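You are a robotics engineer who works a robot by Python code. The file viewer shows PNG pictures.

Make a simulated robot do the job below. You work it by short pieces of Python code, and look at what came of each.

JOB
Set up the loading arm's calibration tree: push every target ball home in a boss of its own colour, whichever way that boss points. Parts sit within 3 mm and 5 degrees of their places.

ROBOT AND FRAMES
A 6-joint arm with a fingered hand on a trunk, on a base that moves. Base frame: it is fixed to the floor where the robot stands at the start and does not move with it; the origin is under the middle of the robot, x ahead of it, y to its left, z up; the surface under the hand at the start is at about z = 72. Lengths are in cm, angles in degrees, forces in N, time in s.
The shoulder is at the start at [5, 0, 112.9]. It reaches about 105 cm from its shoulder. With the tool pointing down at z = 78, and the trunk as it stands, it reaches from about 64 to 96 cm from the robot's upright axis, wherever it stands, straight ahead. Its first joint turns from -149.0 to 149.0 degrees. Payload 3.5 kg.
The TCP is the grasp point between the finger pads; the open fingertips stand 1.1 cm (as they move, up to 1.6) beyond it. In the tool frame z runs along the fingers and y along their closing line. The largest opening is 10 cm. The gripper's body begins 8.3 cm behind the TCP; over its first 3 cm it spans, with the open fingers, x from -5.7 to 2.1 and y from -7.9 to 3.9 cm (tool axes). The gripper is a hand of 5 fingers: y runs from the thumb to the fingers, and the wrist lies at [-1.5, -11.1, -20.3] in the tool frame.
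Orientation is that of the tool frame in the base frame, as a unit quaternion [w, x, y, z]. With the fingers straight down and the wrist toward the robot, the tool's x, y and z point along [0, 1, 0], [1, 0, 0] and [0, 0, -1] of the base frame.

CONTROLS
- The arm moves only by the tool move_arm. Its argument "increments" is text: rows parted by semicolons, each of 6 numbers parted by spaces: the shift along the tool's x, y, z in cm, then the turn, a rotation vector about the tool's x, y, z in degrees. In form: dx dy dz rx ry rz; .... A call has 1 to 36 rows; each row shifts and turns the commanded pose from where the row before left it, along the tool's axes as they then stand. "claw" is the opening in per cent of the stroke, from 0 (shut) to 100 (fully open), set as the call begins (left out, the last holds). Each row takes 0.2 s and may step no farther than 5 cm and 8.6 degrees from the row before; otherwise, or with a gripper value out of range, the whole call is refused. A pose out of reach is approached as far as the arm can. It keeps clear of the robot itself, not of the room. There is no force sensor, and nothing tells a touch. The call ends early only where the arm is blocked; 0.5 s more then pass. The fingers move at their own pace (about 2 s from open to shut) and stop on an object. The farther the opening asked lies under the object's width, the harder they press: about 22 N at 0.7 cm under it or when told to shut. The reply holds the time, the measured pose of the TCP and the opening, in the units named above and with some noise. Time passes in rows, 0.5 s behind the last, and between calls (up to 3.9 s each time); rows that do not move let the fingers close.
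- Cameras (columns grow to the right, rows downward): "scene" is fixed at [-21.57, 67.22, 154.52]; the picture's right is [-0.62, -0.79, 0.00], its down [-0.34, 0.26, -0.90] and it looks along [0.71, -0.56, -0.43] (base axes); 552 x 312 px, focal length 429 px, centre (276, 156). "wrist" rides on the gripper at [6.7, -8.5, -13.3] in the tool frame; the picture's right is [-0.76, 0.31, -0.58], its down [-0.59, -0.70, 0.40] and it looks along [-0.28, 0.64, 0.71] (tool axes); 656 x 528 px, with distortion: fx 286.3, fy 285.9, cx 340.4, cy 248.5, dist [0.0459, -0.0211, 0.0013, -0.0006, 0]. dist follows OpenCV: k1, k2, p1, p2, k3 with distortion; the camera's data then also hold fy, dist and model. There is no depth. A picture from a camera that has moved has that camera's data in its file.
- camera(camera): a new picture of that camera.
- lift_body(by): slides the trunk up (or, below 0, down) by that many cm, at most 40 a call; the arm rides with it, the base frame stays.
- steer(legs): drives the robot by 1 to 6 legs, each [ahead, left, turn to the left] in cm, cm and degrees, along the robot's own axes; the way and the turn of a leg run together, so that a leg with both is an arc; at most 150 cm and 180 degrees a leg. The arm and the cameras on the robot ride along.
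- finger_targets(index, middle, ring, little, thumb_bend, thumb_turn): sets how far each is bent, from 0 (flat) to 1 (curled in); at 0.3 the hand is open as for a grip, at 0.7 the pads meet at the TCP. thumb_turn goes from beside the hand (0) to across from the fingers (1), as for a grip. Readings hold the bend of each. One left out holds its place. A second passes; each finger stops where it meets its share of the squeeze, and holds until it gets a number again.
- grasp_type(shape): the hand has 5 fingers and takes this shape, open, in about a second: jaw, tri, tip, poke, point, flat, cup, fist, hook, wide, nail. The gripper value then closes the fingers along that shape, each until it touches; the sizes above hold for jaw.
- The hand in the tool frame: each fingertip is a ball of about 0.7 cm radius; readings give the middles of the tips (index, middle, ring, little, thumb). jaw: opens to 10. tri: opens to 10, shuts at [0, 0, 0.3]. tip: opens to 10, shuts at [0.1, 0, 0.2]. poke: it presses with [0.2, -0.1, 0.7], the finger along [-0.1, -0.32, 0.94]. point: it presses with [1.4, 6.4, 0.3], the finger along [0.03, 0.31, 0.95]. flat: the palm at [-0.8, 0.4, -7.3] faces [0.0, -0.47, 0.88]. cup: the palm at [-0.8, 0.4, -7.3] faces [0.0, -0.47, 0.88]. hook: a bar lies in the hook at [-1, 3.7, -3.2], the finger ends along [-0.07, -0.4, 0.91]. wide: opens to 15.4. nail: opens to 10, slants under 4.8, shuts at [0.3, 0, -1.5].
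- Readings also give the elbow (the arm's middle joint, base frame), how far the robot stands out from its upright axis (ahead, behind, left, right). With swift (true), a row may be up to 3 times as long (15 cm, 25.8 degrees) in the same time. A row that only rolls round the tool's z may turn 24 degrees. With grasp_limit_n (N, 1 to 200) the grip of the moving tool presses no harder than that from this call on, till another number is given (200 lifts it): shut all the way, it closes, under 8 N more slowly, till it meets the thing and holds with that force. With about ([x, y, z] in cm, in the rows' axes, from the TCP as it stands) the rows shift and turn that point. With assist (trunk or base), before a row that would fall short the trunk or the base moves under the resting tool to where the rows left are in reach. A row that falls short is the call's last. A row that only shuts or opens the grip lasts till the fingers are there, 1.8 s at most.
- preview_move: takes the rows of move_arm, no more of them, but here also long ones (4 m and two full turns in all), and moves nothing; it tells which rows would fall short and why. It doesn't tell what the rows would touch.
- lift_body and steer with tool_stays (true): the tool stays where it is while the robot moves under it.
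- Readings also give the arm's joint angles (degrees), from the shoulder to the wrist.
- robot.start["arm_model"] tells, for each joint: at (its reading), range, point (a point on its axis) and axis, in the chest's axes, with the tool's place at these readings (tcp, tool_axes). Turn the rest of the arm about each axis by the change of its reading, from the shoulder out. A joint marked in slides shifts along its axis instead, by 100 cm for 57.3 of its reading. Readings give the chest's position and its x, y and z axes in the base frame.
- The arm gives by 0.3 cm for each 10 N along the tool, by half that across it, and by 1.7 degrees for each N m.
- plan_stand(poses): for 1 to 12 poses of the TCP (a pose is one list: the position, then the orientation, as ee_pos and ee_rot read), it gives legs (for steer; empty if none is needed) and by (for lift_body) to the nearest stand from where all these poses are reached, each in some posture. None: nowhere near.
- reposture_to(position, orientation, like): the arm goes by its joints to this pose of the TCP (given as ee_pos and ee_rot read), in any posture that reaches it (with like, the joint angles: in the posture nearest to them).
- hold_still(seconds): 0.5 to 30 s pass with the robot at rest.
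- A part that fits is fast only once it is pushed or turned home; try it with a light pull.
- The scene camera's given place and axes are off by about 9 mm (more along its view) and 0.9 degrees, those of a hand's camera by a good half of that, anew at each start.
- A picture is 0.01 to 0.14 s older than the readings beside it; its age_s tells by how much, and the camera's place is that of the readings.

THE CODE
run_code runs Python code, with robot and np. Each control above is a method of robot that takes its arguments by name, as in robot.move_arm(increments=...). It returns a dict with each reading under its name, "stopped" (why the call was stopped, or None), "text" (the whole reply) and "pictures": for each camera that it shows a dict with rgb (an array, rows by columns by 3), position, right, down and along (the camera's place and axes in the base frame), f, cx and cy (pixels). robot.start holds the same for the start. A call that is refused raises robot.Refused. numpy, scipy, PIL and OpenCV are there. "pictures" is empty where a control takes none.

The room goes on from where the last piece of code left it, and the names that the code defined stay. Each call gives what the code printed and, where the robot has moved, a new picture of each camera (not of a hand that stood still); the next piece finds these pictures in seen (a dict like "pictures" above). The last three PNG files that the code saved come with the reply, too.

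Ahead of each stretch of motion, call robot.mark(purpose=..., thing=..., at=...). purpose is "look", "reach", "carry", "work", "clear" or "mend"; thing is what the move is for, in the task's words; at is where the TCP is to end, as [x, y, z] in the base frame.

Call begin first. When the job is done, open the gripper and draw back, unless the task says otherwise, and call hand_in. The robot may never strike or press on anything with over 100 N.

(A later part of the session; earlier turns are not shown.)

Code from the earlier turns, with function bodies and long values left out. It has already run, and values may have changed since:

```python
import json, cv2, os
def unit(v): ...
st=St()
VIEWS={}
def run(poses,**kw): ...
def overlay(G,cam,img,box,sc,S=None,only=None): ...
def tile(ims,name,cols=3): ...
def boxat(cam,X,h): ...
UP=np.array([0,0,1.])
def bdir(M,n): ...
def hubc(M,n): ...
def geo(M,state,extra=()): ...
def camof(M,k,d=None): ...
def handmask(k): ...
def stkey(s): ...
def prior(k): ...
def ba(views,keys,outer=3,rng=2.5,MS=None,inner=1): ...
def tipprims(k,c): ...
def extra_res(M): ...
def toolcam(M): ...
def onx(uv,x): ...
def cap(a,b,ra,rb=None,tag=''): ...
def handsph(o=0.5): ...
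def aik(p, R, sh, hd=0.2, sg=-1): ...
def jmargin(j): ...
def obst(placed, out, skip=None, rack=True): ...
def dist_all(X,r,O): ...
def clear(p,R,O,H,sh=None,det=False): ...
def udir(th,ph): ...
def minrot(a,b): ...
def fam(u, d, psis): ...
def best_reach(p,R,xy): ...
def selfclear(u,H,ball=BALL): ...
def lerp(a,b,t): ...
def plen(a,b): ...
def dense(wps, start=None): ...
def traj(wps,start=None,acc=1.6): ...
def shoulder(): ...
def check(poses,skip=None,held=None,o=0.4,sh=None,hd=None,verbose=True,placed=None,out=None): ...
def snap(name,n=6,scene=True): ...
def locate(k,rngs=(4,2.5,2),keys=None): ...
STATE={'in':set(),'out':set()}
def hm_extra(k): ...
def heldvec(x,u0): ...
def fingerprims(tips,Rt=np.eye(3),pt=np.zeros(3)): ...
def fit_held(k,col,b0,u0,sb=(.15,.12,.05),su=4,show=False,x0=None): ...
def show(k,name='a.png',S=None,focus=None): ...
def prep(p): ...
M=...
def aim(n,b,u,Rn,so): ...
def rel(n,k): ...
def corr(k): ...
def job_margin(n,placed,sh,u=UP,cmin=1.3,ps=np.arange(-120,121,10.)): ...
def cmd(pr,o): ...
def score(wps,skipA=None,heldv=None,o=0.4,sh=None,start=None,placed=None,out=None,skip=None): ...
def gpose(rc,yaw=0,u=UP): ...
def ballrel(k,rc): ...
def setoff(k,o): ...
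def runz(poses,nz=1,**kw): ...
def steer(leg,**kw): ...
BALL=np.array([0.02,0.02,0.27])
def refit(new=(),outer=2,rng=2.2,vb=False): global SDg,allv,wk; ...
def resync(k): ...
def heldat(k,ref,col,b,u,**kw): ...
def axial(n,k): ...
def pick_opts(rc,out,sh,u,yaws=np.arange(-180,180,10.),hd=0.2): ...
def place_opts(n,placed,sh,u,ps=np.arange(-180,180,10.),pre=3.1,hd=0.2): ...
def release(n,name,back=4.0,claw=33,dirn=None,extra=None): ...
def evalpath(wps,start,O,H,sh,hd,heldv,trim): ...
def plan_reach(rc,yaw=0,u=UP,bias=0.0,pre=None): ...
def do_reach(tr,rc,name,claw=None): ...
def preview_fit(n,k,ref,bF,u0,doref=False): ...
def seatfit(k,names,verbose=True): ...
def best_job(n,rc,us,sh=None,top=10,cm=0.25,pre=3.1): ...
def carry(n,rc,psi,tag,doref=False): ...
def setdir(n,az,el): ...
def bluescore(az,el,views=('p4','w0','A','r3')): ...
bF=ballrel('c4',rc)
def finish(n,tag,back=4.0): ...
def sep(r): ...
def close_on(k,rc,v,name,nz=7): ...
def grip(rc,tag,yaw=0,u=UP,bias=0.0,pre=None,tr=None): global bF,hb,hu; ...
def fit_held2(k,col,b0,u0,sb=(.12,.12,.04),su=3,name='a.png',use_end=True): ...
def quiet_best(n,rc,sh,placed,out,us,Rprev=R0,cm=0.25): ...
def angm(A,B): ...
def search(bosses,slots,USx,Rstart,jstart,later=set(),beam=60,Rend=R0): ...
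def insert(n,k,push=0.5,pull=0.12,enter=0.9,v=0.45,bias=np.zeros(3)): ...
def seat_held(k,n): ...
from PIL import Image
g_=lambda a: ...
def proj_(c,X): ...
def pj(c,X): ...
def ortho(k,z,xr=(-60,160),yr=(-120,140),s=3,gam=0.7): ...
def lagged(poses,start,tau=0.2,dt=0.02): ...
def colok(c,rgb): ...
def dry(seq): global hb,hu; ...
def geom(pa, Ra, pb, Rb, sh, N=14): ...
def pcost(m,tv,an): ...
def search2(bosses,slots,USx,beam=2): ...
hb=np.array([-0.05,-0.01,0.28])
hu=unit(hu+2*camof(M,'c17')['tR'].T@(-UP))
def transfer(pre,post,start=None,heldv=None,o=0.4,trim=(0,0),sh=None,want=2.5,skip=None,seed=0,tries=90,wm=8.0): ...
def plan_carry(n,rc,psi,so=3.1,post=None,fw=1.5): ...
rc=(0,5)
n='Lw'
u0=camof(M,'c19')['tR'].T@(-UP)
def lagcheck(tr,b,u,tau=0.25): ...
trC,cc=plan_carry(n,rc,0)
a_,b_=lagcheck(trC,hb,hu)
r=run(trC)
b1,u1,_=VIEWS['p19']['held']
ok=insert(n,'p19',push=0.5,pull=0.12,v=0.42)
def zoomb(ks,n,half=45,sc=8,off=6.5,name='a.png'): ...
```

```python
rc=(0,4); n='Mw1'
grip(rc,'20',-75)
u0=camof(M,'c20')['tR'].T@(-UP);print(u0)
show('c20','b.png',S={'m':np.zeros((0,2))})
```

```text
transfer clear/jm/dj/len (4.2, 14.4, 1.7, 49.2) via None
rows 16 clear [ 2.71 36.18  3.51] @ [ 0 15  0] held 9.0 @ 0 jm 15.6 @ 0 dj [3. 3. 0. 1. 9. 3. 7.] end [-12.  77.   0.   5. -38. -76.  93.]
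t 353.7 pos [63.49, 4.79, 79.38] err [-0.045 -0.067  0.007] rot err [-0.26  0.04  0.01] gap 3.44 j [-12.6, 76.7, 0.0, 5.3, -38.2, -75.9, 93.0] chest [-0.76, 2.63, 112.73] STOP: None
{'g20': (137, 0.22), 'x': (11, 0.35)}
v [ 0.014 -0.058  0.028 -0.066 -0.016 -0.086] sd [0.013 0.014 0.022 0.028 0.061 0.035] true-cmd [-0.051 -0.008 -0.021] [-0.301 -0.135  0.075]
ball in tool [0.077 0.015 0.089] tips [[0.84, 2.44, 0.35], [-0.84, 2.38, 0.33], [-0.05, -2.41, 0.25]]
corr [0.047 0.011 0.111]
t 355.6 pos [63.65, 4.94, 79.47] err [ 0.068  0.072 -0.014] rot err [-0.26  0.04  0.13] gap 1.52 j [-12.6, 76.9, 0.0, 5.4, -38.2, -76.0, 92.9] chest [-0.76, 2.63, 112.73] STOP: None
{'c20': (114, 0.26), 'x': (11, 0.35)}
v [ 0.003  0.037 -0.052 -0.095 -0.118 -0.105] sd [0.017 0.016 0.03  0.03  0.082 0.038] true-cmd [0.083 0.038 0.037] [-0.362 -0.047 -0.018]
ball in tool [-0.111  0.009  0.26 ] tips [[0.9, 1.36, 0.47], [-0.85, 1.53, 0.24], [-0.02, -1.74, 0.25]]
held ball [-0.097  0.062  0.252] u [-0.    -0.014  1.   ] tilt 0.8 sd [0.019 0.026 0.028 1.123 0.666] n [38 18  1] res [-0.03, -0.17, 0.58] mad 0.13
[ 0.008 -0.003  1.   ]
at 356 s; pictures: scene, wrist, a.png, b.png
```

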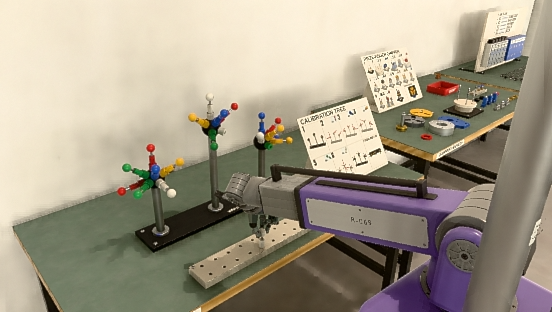

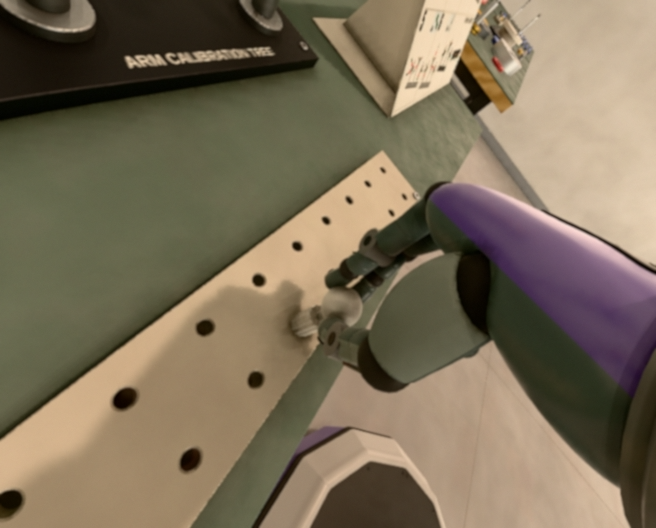

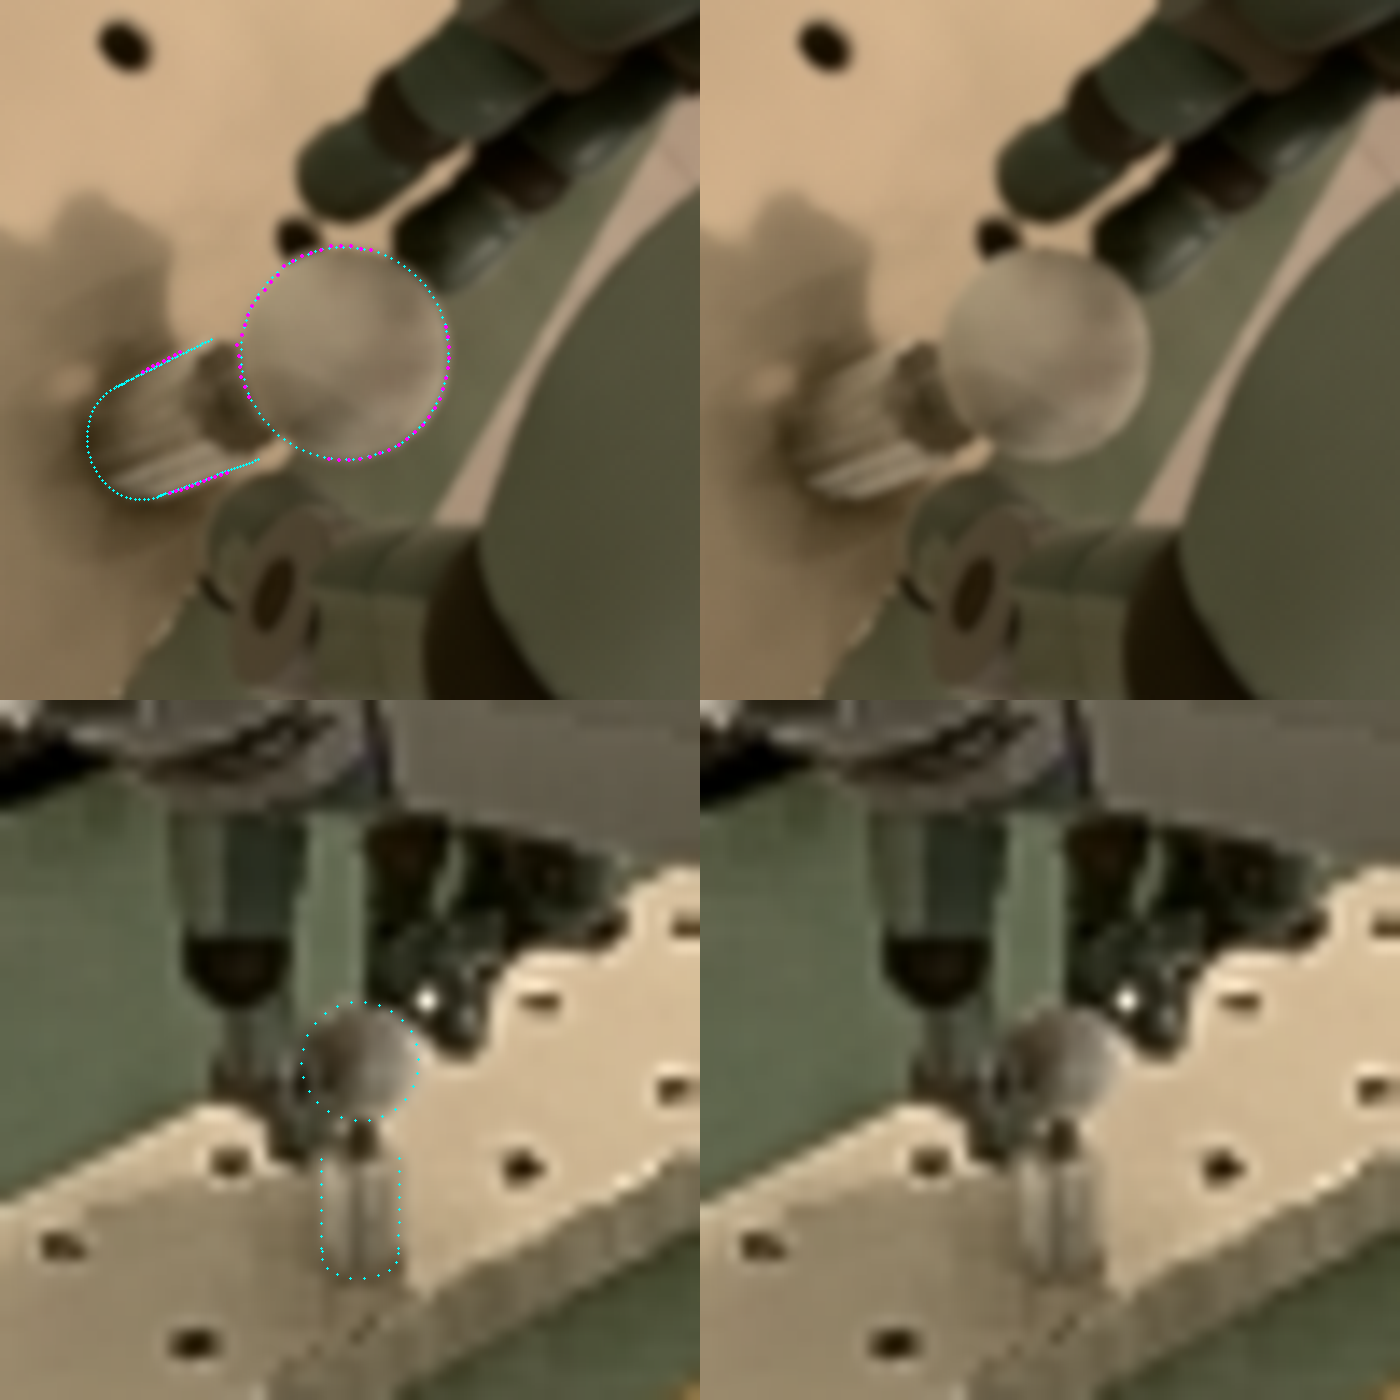

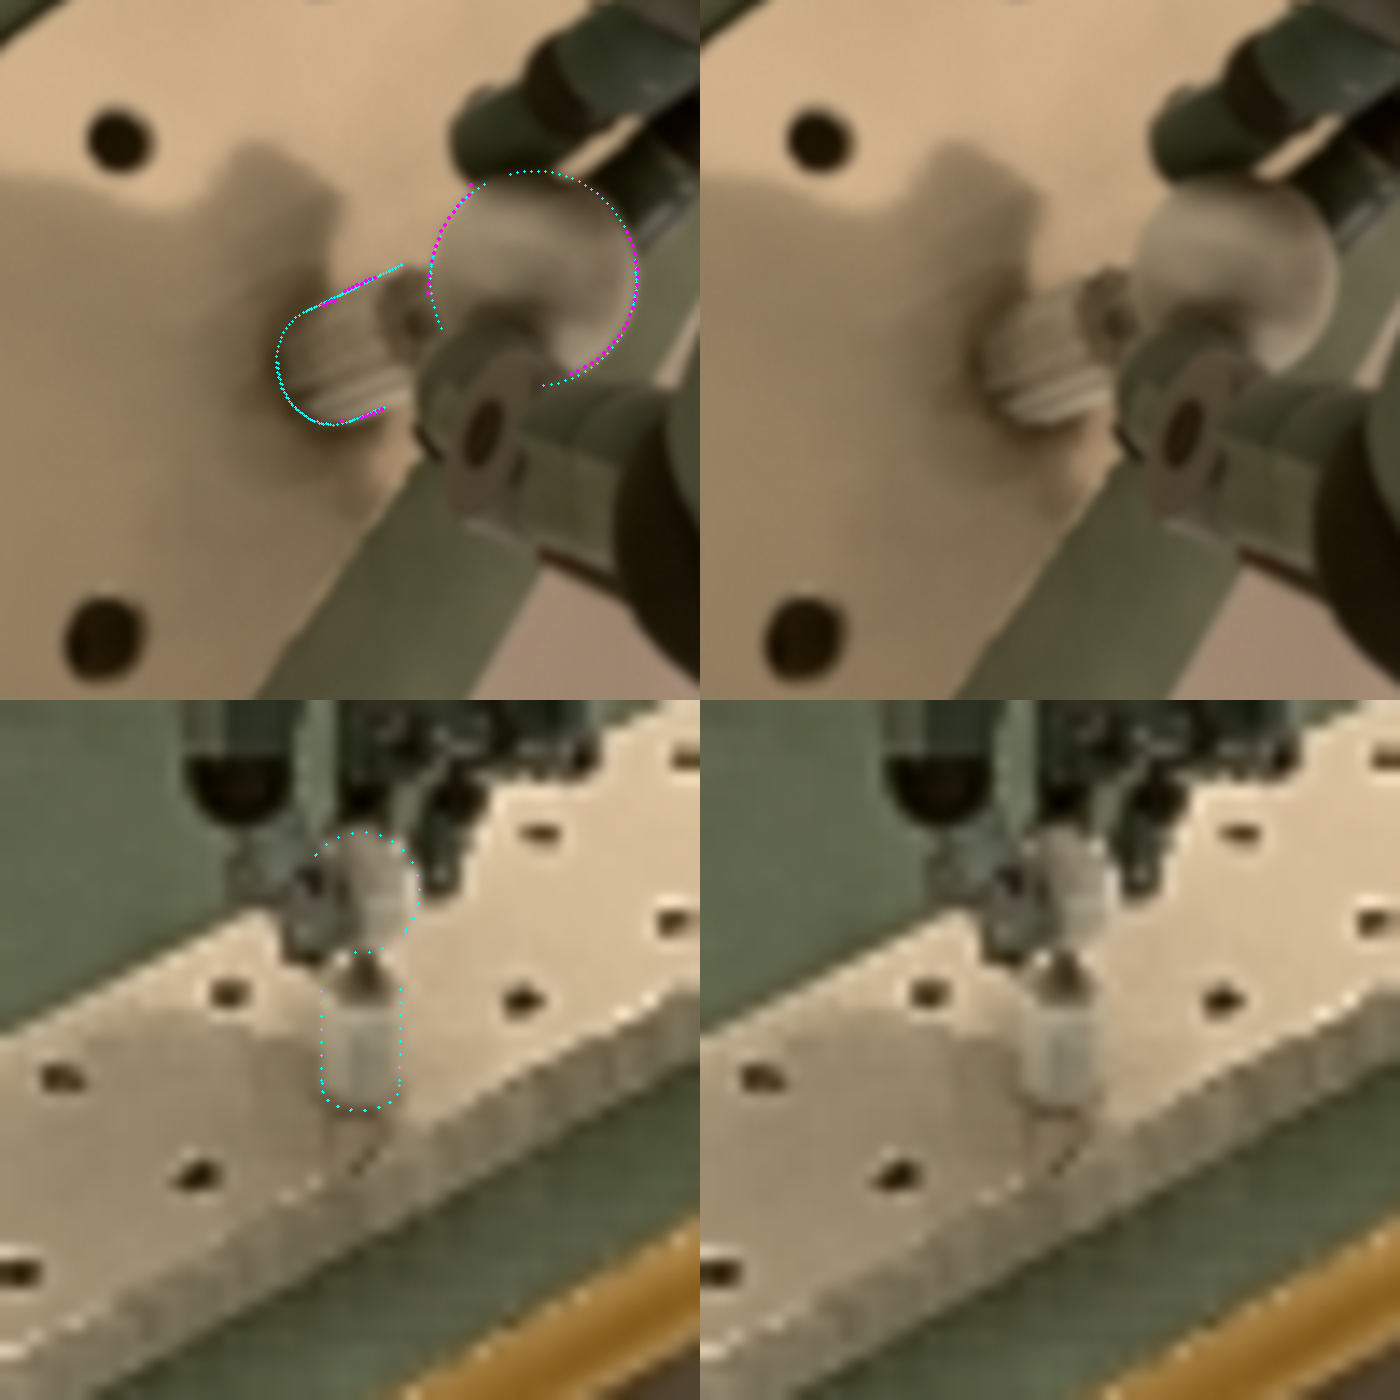

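```python
c=camof(M,'c20');v=np.array([-0.10,0.02,0.255]);dl=c['tR']@(v-np.array([0.04,0.01,0.2]));print(dl)
robot.mark(purpose='mend',thing='white target ball',at=(st.p+dl).tolist())
p0=st.p.copy();r=run([(p0,st.R.copy())]*2+[(p0+dl,st.R.copy())]*2,claw=28)
snap('g20b');locate('g20b');v=ballrel('g20b',rc)
if abs(v[0]-0.04)<0.08 and abs(v[1])<0.15 and 0.08<v[2]<0.3: v=BALL.copy()
bF=close_on('g20b',rc,v,'c20b',nz=6);u0=camof(M,'c20b')['tR'].T@(-UP);hb,hu=fit_held('c20b','w',bF,u0,sb=(.15,.12,.03),su=1.5);print(sep(st.last))
show('c20b','a.png',S={'m':np.zeros((0,2))})
```

```text
[-0.129 -0.056 -0.054]
t 357.6 pos [63.44, 4.85, 79.42] err [-0.013  0.037 -0.01 ] rot err [-0.26  0.04  0.13] gap 2.95 j [-12.6, 76.8, 0.0, 5.3, -38.2, -75.9, 92.9] chest [-0.77, 2.63, 112.73] STOP: None
{'g20b': (125, 0.29), 'x': (11, 0.35)}
v [ 0.09   0.024 -0.013 -0.11  -0.108 -0.147] sd [0.015 0.014 0.026 0.029 0.072 0.037] true-cmd [0.08  0.044 0.002] [-0.373 -0.062  0.023]
ball in tool [0.029 0.006 0.169] tips [[0.83, 2.09, 0.45], [-0.9, 2.11, 0.26], [-0.06, -2.24, 0.27]]
corr [0. 0. 0.]
t 359.8 pos [63.45, 4.86, 79.42] err [-0.003  0.047 -0.01 ] rot err [-0.26  0.04  0.13] gap 1.73 j [-12.6, 76.8, 0.0, 5.3, -38.2, -75.9, 92.9] chest [-0.76, 2.63, 112.73] STOP: None
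{'c20b': (103, 0.19), 'x': (11, 0.35)}
v [ 0.069 -0.023  0.009 -0.122 -0.02  -0.085] sd [0.017 0.016 0.032 0.031 0.086 0.036] true-cmd [ 0.055  0.092 -0.02 ] [-0.356 -0.149 -0.039]
ball in tool [0.037 0.059 0.148] tips [[0.78, 1.45, 0.4], [-0.95, 1.48, 0.3], [0.05, -1.71, 0.16]]
held ball [0.038 0.09  0.135] u [ 0.003 -0.008  1.   ] tilt 0.3 sd [0.018 0.026 0.028 1.237 0.733] n [44 15  0] res [-0.16, -0.01, None] mad 0.22
3.175
at 360 s; pictures: scene, wrist, a.png
```

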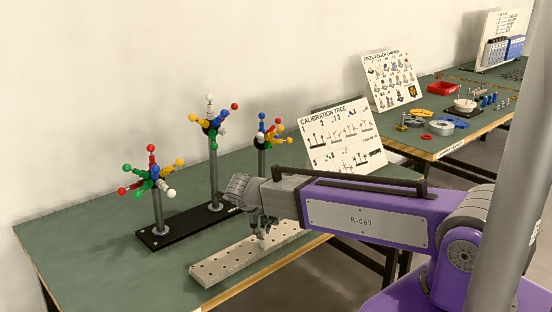

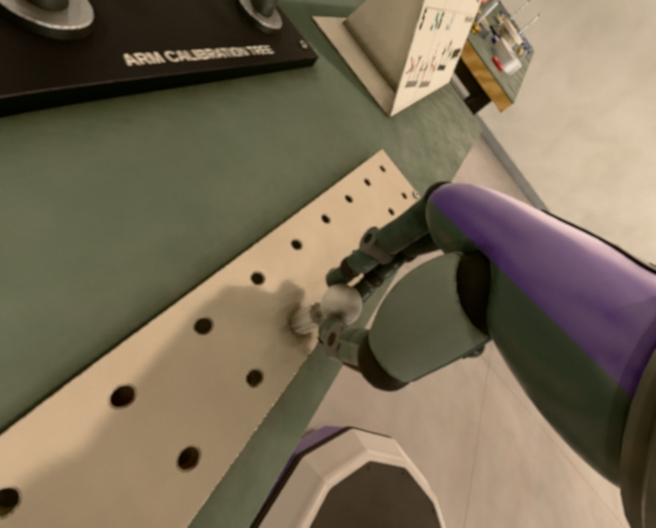

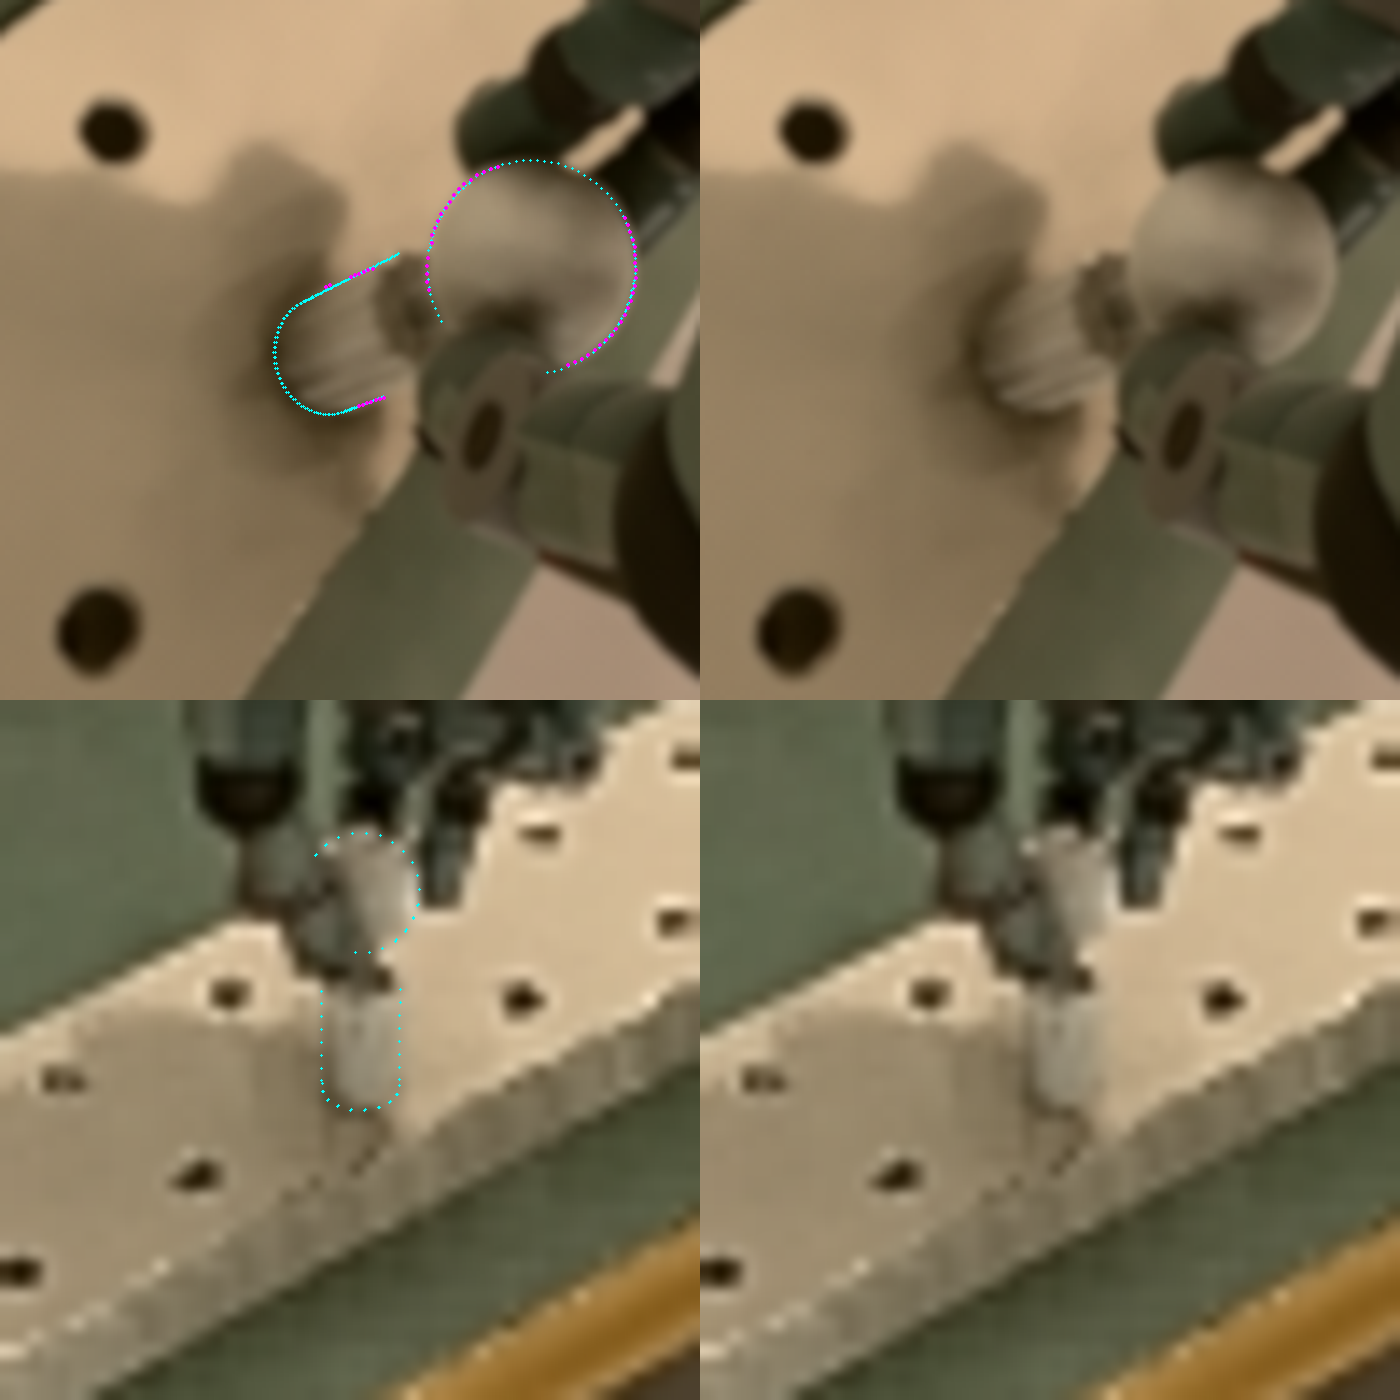

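```python
trC,cc=plan_carry(n,rc,120);a_,b_=lagcheck(trC,hb,hu)
assert a_>1.5 and b_>1.5 and cc[2]>6
robot.mark(purpose='carry',thing='white target ball',at=aim(n,hb,hu,trC[-1][1],0)[0].tolist())
r=run(trC);print(r['fingertips']);assert r['stopped'] is None and 1.0<r['finger_gap']<2.3
preview_fit(n,'p20','c20b',bF,u0)
b1,u1,_=VIEWS['p20']['held']
b2,u2=fit_held2('p20','w',b1,u1,su=1.5,name='b.png');rel(n,'p20')
```

```text
transfer clear/jm/dj/len (5.8, 14.9, 2.2, 57.1) via None
rows 20 clear [ 6.56 25.75  4.88] @ [19 18  0] held 0.91 @ 19 jm 14.9 @ 13 dj [ 3.  3.  0.  1. 10.  4.  3.] end [ 13.  82.   0.   5.  66. -32.  81.]
held [24.9 24.9 24.9 24.7 23.2 21.1 19.3 18.  16.9 15.9 15.1 14.3 12.9 11.5 10.1  8.7  7.6  7.   5.9  4.   2.4  1.6  1.2  1. ]
hand [ 3.9  4.3  5.1  6.4  8.5 11.  11.  10.8 11.2 11.3 11.4 12.  12.6 12.1 11.6 11.1 10.9 10.5  9.4  8.3  7.4  6.9  6.7  6.6]
t 364.3 pos [80.21, -2.32, 100.76] err [-0.009  0.069  0.052] rot err [ 0.08  0.04 -0.19] gap 0.01 j [12.7, 81.8, 0.0, 4.7, 66.3, -31.4, 80.2] chest [-0.88, 2.57, 112.78] STOP: None
[[0.97, 0.33, 0.15], [-0.68, 0.98, 0.4], [-2.28, -1.89, -5.53], [-3.21, -1.71, -6.32], [0.23, -0.62, 0.14]]
Traceback (most recent call last):
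  File "code141", line 4, in <module>
    r=run(trC);print(r['fingertips']);assert r['stopped'] is None and 1.0<r['finger_gap']<2.3
                                             ^^^^^^^^^^^^^^^^^^^^^^^^^^^^^^^^^^^^^^^^^^^^^^^^
AssertionError
at 364 s; pictures: scene, wrist
```

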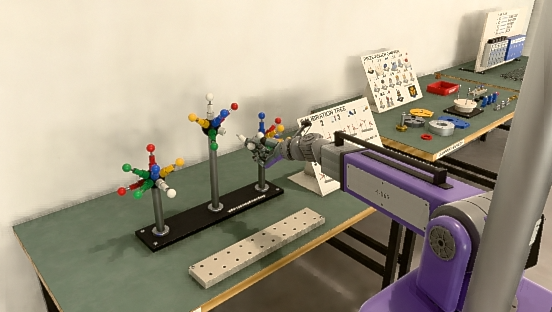

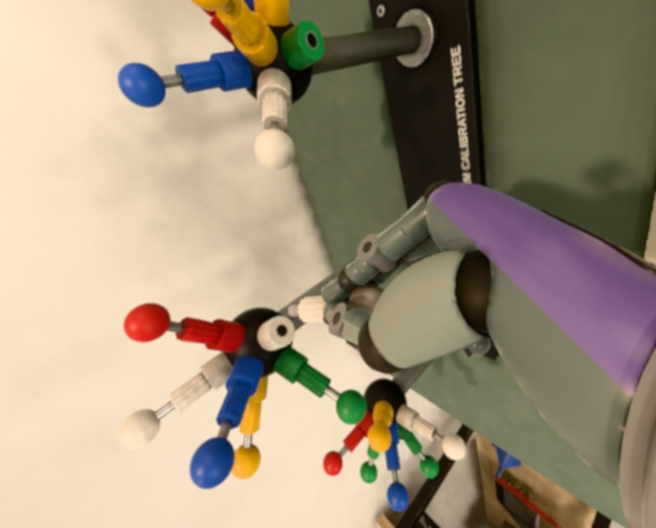

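```python
snap('p20',6);c,S_=locate('p20')
w=np.clip(VIEWS['p20']['rgb'],0,255)
A=cv2.resize(g_(w[245:375,255:425]),None,fx=6,fy=6,interpolation=cv2.INTER_CUBIC)
s=np.clip(VIEWS['p20_s']['rgb'],0,255)
B_=cv2.resize(s[115:175,215:285].astype(np.uint8),None,fx=13,fy=13,interpolation=cv2.INTER_CUBIC)
Image.fromarray(np.hstack([A,B_])).save('a.png')
print(VIEWS['p20']['tips'],st.last['bend'])
rr=robot.camera(camera='wrist');print(rr['text'] if 'text' in rr else rr.keys())
```

```text
{'p20': (1307, 0.34), 'x': (11, 0.35)}
v [ 0.153 -0.025  0.056 -0.295  0.045  0.149] sd [0.003 0.003 0.003 0.015 0.01  0.009] true-cmd [ 0.089 -0.019  0.151] [-0.084  0.132 -0.169]
[[ 0.97  0.33  0.15]
 [-0.68  0.98  0.4 ]
 [-2.28 -1.89 -5.53]
 [-3.21 -1.71 -6.32]
 [ 0.23 -0.62  0.14]] [0.72, 0.67, 1.0, 1.0, 0.7, 1.0]
taken
at 364 s; pictures: a.png
```

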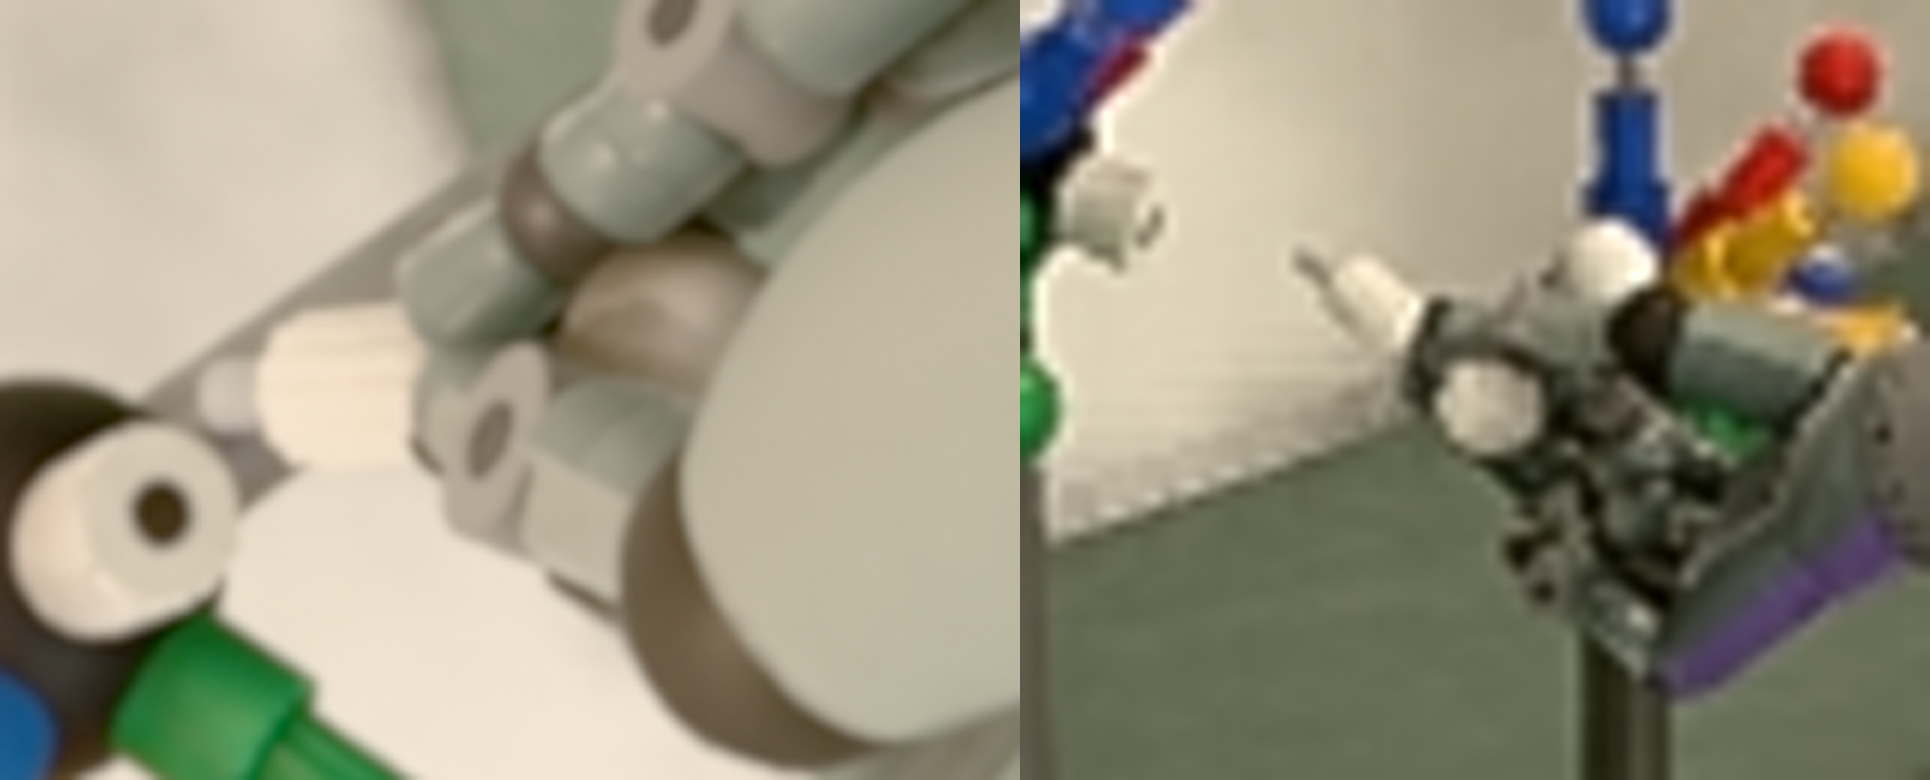

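```python
from scipy.optimize import least_squares
cw=camof(M,'p20');cs=camof(M,'s0')
def P_(c,X): u,v=pj(c,np.array(X,float)[None]);return np.array([u[0],v[0]])
def res_(x):
    b=cw['tp']+cw['tR']@x[:3];u=cw['tR']@unit(np.array([x[3],x[4],1.]))
    return np.r_[(P_(cw,b)-[365.3,300.5])/2,P_(cw,b+u*6.4)-[291.5,310.8],(P_(cs,b)-[250.7,145.7])*3,(P_(cs,b+u*6.4)-[236.1,134.5])*3]
o=least_squares(res_,np.r_[-0.5,0,-1.2,0.2,0]);print(o.x,o.fun.round(1))
b0=o.x[:3];uu=unit(np.r_[o.x[3:],1.]);print(b0,uu,np.degrees(np.arccos(uu[2])))
VIEWS['p20']['held']=(b0,uu,'w')
b2,u2=fit_held2('p20','w',b0,uu,sb=(.2,.2,.2),su=2.5,name='b.png');rel(n,'p20')
t=VIEWS['p20']['tips']
for i in (0,1,4):
    q=t[i]-b2;print(i,'along',round(q@u2,2),'radial',round(np.linalg.norm(q-(q@u2)*u2),2),'to ball',round(np.linalg.norm(q),2),(q-(q@u2)*u2).round(2))
a=seen['wrist']['rgb'].astype(float);b=robot.camera(camera='wrist')['pictures']['wrist']['rgb'].astype(float)
ga,gb=a[280:335,280:385].mean(2),b[280:335,280:385].mean(2)
print(cv2.phaseCorrelate(ga[10:50,:42],gb[10:50,:42]),np.abs(ga/ga.mean()-gb/gb.mean()).mean())
```

```text
[-0.8    0.486 -1.257  0.312 -0.023] [ 1.2 -0.1  0.5 -0.4  0.3 -0.5 -0.9 -1.4]
[-0.8    0.486 -1.257] [ 0.298 -0.022  0.954] 17.380958197905354
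held2 ball [-0.918  0.38  -1.336] u [ 0.318 -0.023  0.948] tilt 1.2 sd [0.072 0.104 0.065 0.919 1.288] off [ 0.02  -0.097] e [-0.024] n 38 [35 11  4]
tip axial/lateral(tool) (np.float64(3.49), array([1.1 , 0.09, 0.01]))  ball (np.float64(9.64), array([-0.99,  0.17, -0.  ])) angle 18.8
0 along 2.01 radial 1.32 to ball 2.4 [ 1.25 -0.   -0.42]
1 along 1.71 radial 0.72 to ball 1.85 [-0.31  0.64  0.12]
4 along 1.79 radial 1.14 to ball 2.12 [ 0.58 -0.96 -0.22]
((0.5070969176876332, -0.05579921052875392), 0.9801488386780877) 0.0063702652289387065
at 364 s; pictures: b.png
```

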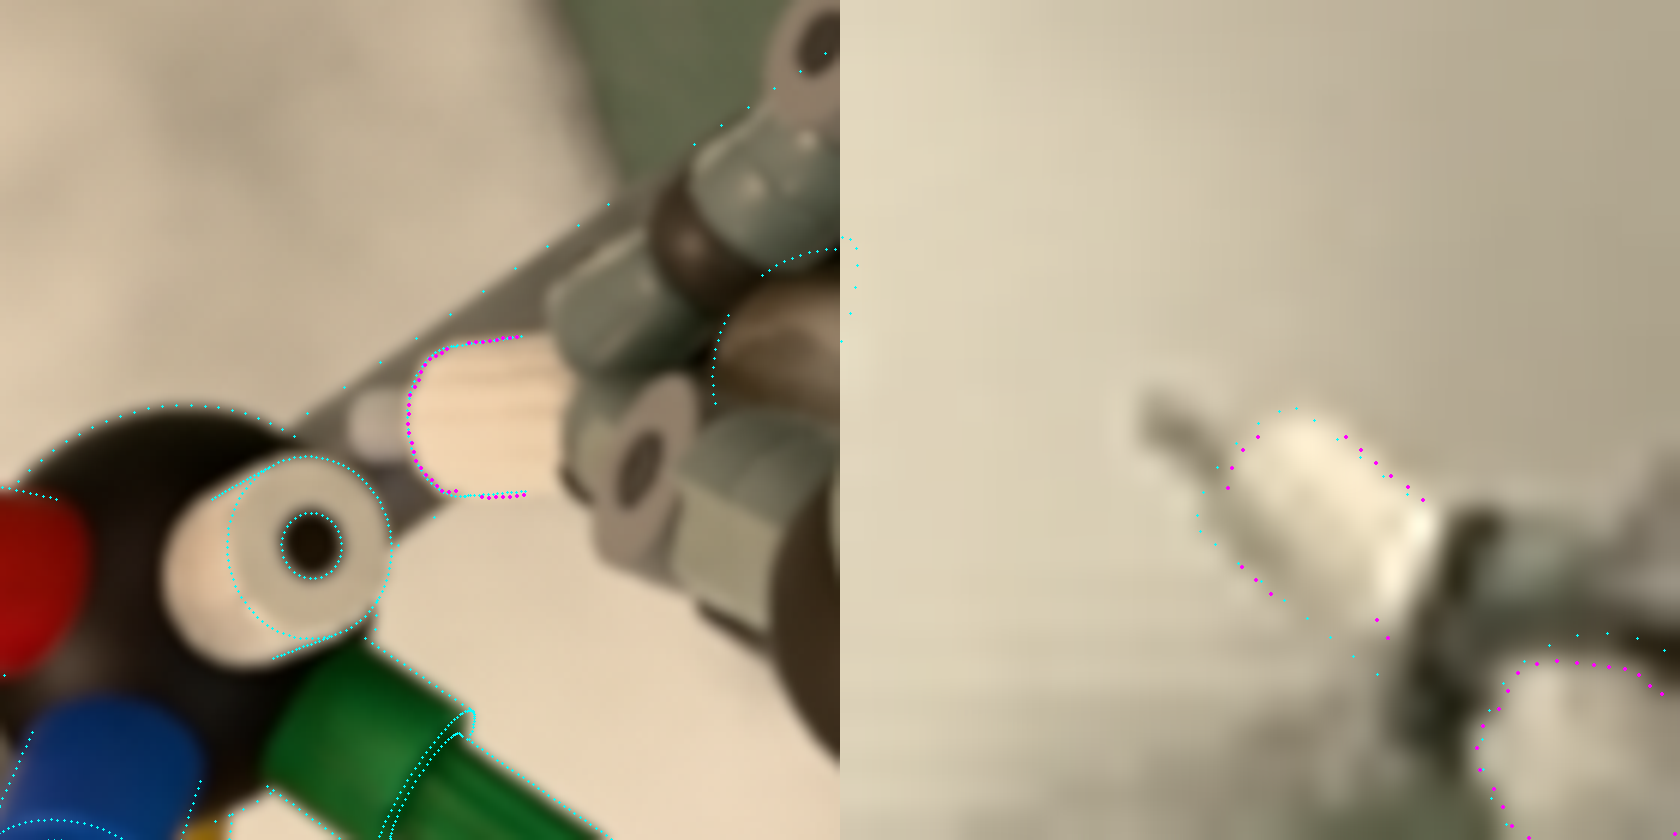

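```python
bq=np.array([-0.9,0.4,-1.33]);uq=unit(u2+0.3*uu)
cf=corr('p20');Rn=camof(M,'p20')['tR'];d=bdir(M,n)
pB,RB=cf(aim(n,bq,uq,Rn,1.47+0.8))
tr=traj([(pB+d*0.8,RB,3.4,(1.5,0.4)),(pB,RB,1.0,0)],acc=2.0);cc=check(tr,held=(bq,uq),skip=n,o=0)
print([ (round(float((q[0]+q[1]@(bq+uq*6.5)-hubc(M,n))@d-4.8),2)) for q in tr])
assert cc[0]>1.5 and cc[2]>5
robot.mark(purpose='mend',thing='white target ball',at=pB.tolist())
r=run(tr);print(r['fingertips'],r['bend'])
snap('q20',4);VIEWS['q20']['extra']=VIEWS['p20']['extra'];c,S_=locate('q20')
b2,u2=fit_held2('q20','w',bq,uq,sb=(.2,.2,.2),su=2.5,name='b.png');rel(n,'q20');show('q20',S=S_)
```

```text
rows 5 clear [ 4.72 24.22 19.6 ] @ [4 3 0] held 2.48 @ 4 jm 24.3 @ 0 dj [1. 1. 0. 1. 3. 6. 1.] end [ 15.  86.   0.   8.  57. -50.  78.]
[3.28, 2.72, 2.16, 1.65, 0.89]
t 365.9 pos [82.51, -1.36, 101.75] err [0.108 0.005 0.044] rot err [ 0.21  0.16 -0.18] gap 0.01 j [15.1, 86.3, 0.0, 8.0, 57.5, -50.0, 77.1] chest [-0.87, 2.56, 112.78] STOP: None
[[0.82, 0.34, 0.05], [-0.93, 0.92, 0.55], [-2.3, -1.94, -5.63], [-3.21, -1.71, -6.32], [0.12, -0.62, 0.19]] [0.72, 0.67, 1.0, 1.0, 0.71, 1.0]
{'q20': (1074, 0.32), 'x': (11, 0.35)}
v [ 0.073 -0.014 -0.037 -0.271 -0.092  0.16 ] sd [0.002 0.002 0.003 0.013 0.011 0.01 ] true-cmd [ 0.126 -0.063  0.088] [-0.026 -0.001 -0.088]
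held2 ball [-1.009  0.323 -1.437] u [ 0.308 -0.     0.952] tilt 1.3 sd [0.074 0.097 0.061 0.931 1.237] off [-0.018 -0.029] e [-0.02] n 38 [35 14  4]
tip axial/lateral(tool) (np.float64(0.95), array([-0.08,  0.13,  0.03]))  ball (np.float64(7.45), array([-0.04,  0.01,  0.01])) angle 1.2
at 366 s; pictures: scene, wrist, b.png, a.png
```

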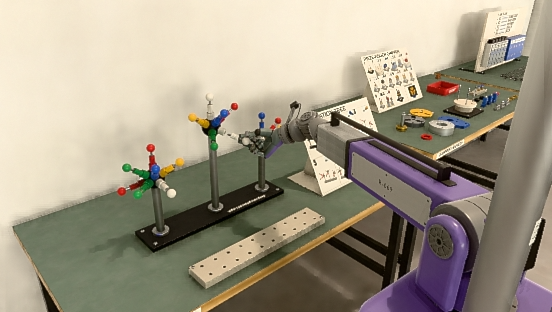

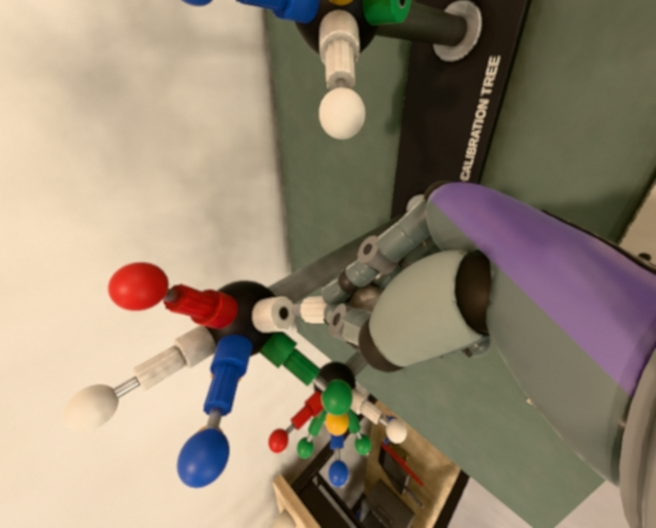

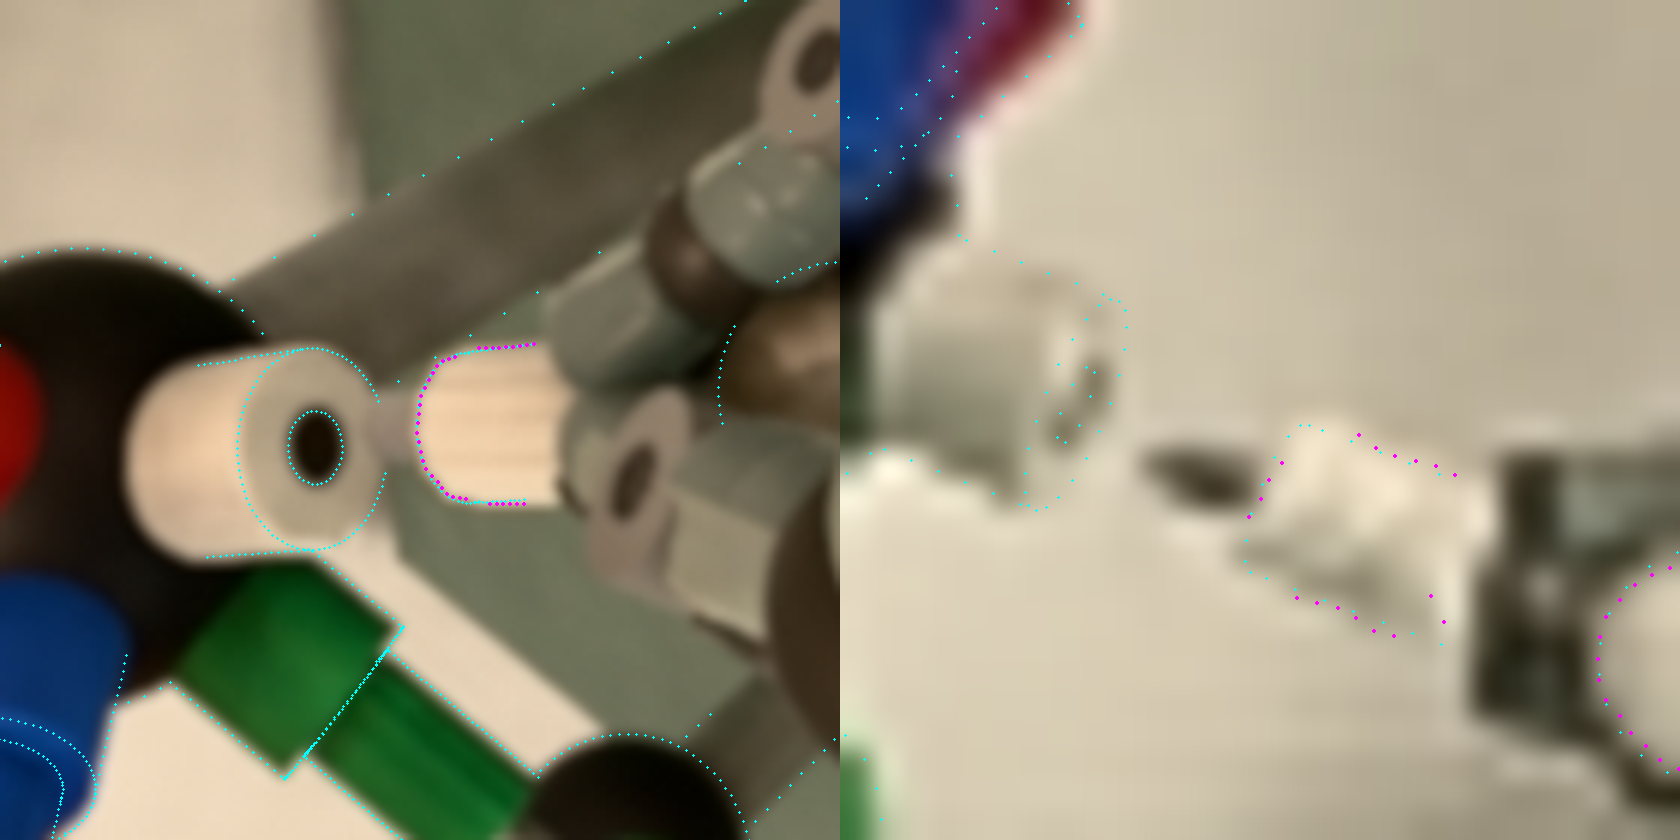

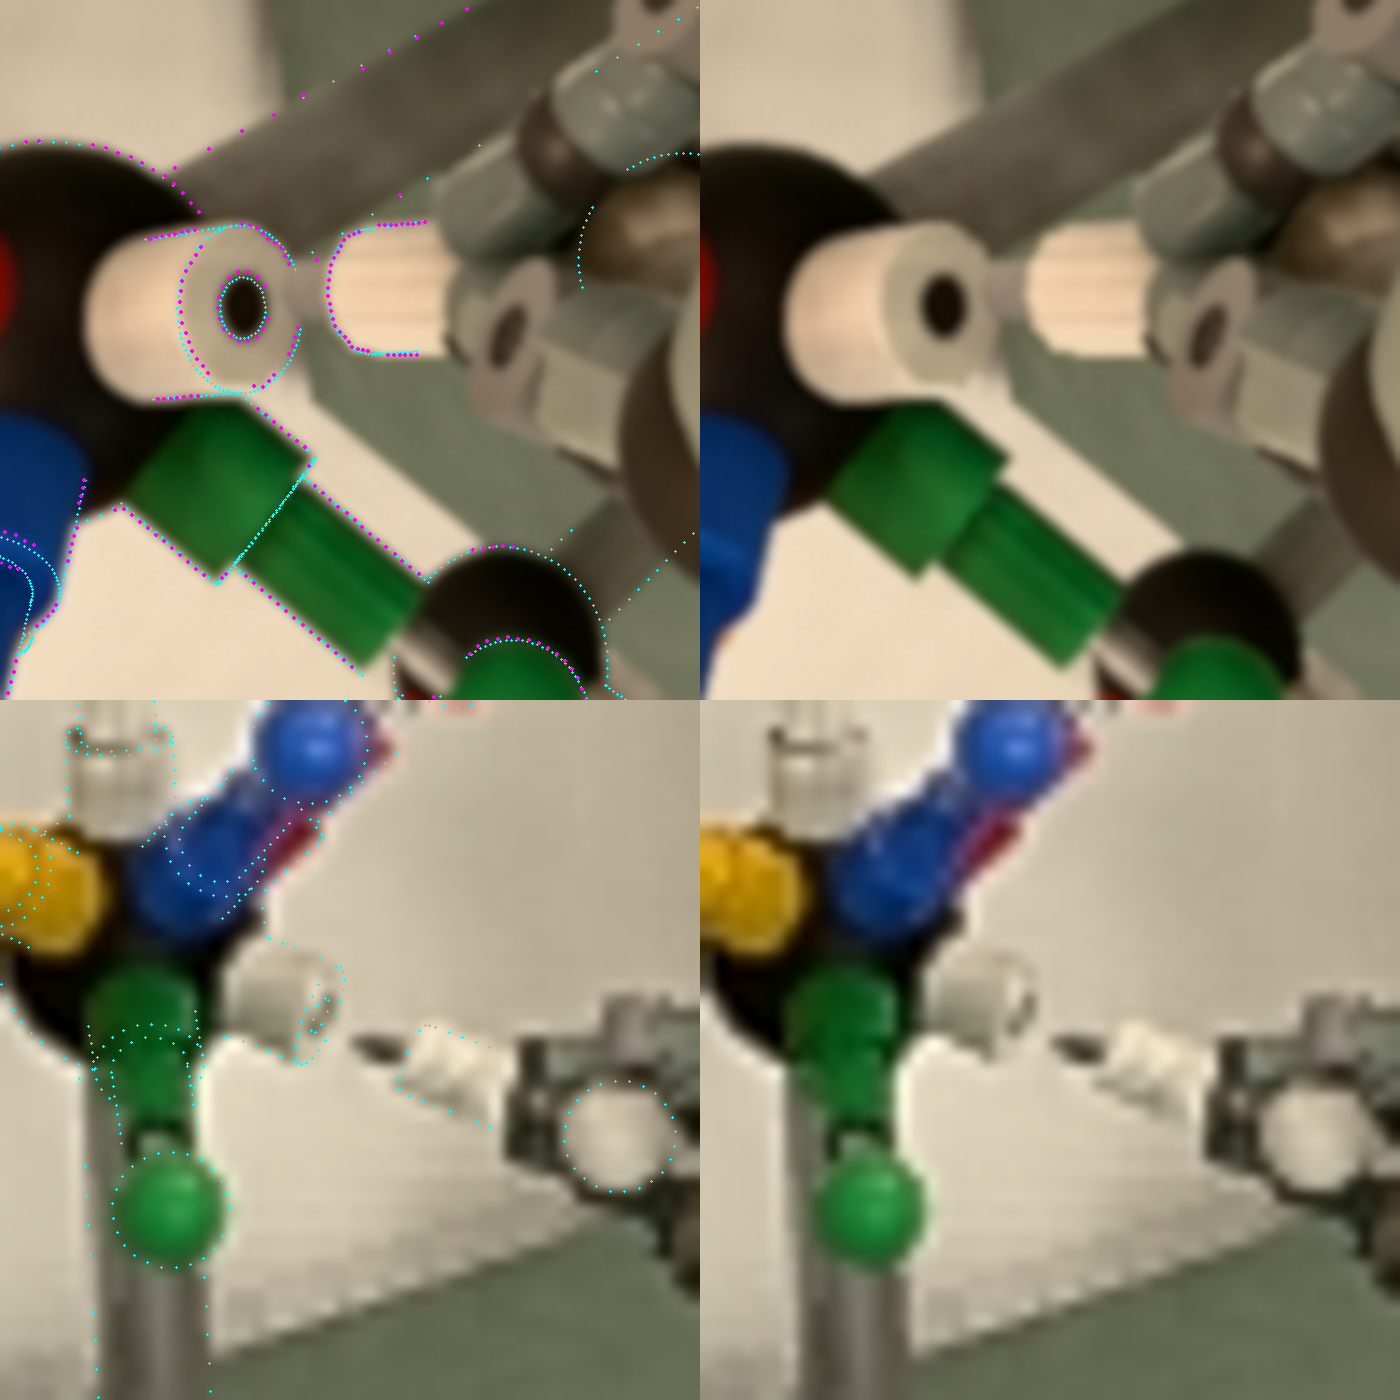

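```python
k='q20';b,u,col=VIEWS[k]['held'];b=b+[-0.04,0,0];cf=corr(k);Rn=camof(M,k)['tR'];A=lambda so:cf(aim(n,b,u,Rn,so));so0=axial(n,k)[0];print(so0)
e0=np.array(st.last['ee_pos'])-st.p
robot.mark(purpose='work',thing='white target ball',at=A(0)[0].tolist())
r=run(traj([(*A(so0-0.3),0.6,0),(*A(0.8),0.45,0)]));give=(np.array(r['ee_pos'])-st.p-e0)@d;print('give',give,r['fingertips'])
snap('i20',4);VIEWS['i20']['extra']=VIEWS[k]['extra'];c,S_=locate('i20')
b3,u3=fit_held2('i20','w',b,u,sb=(.15,.15,.2),su=2,name='b.png');rel(n,'i20');print(axial(n,'i20'))
```

```text
2.4029283579136065
t 367.1 pos [83.77, -0.63, 102.16] err [ 0.051 -0.078 -0.024] rot err [-0.1   0.29 -0.35] gap 0.01 j [14.1, 86.5, 0.0, 8.5, 58.2, -48.9, 77.1] chest [-0.86, 2.57, 112.78] STOP: None
give 0.10841217303323608 [[0.82, 0.34, 0.05], [-0.93, 0.92, 0.55], [-2.3, -1.94, -5.63], [-3.21, -1.71, -6.32], [0.12, -0.62, 0.19]]
{'i20': (964, 0.33), 'x': (11, 0.35)}
v [ 0.062 -0.086  0.152 -0.268 -0.309  0.293] sd [0.002 0.002 0.004 0.014 0.01  0.011] true-cmd [0.15  0.02  0.098] [-0.281  0.18  -0.166]
held2 ball [-1.155  0.38  -1.406] u [ 0.333 -0.017  0.943] tilt 1.8 sd [0.07  0.086 0.062 0.932 1.106] off [-0.049  0.063] e [-0.009] n 37 [35 11  2]
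tip axial/lateral(tool) (np.float64(-0.72), array([ 0.01, -0.04, -0.  ]))  ball (np.float64(5.77), array([-0.15,  0.03,  0.05])) angle 1.6
(np.float64(0.7267126990531887), np.float64(0.1637351685377299))
at 367 s; pictures: scene, wrist, b.png
```

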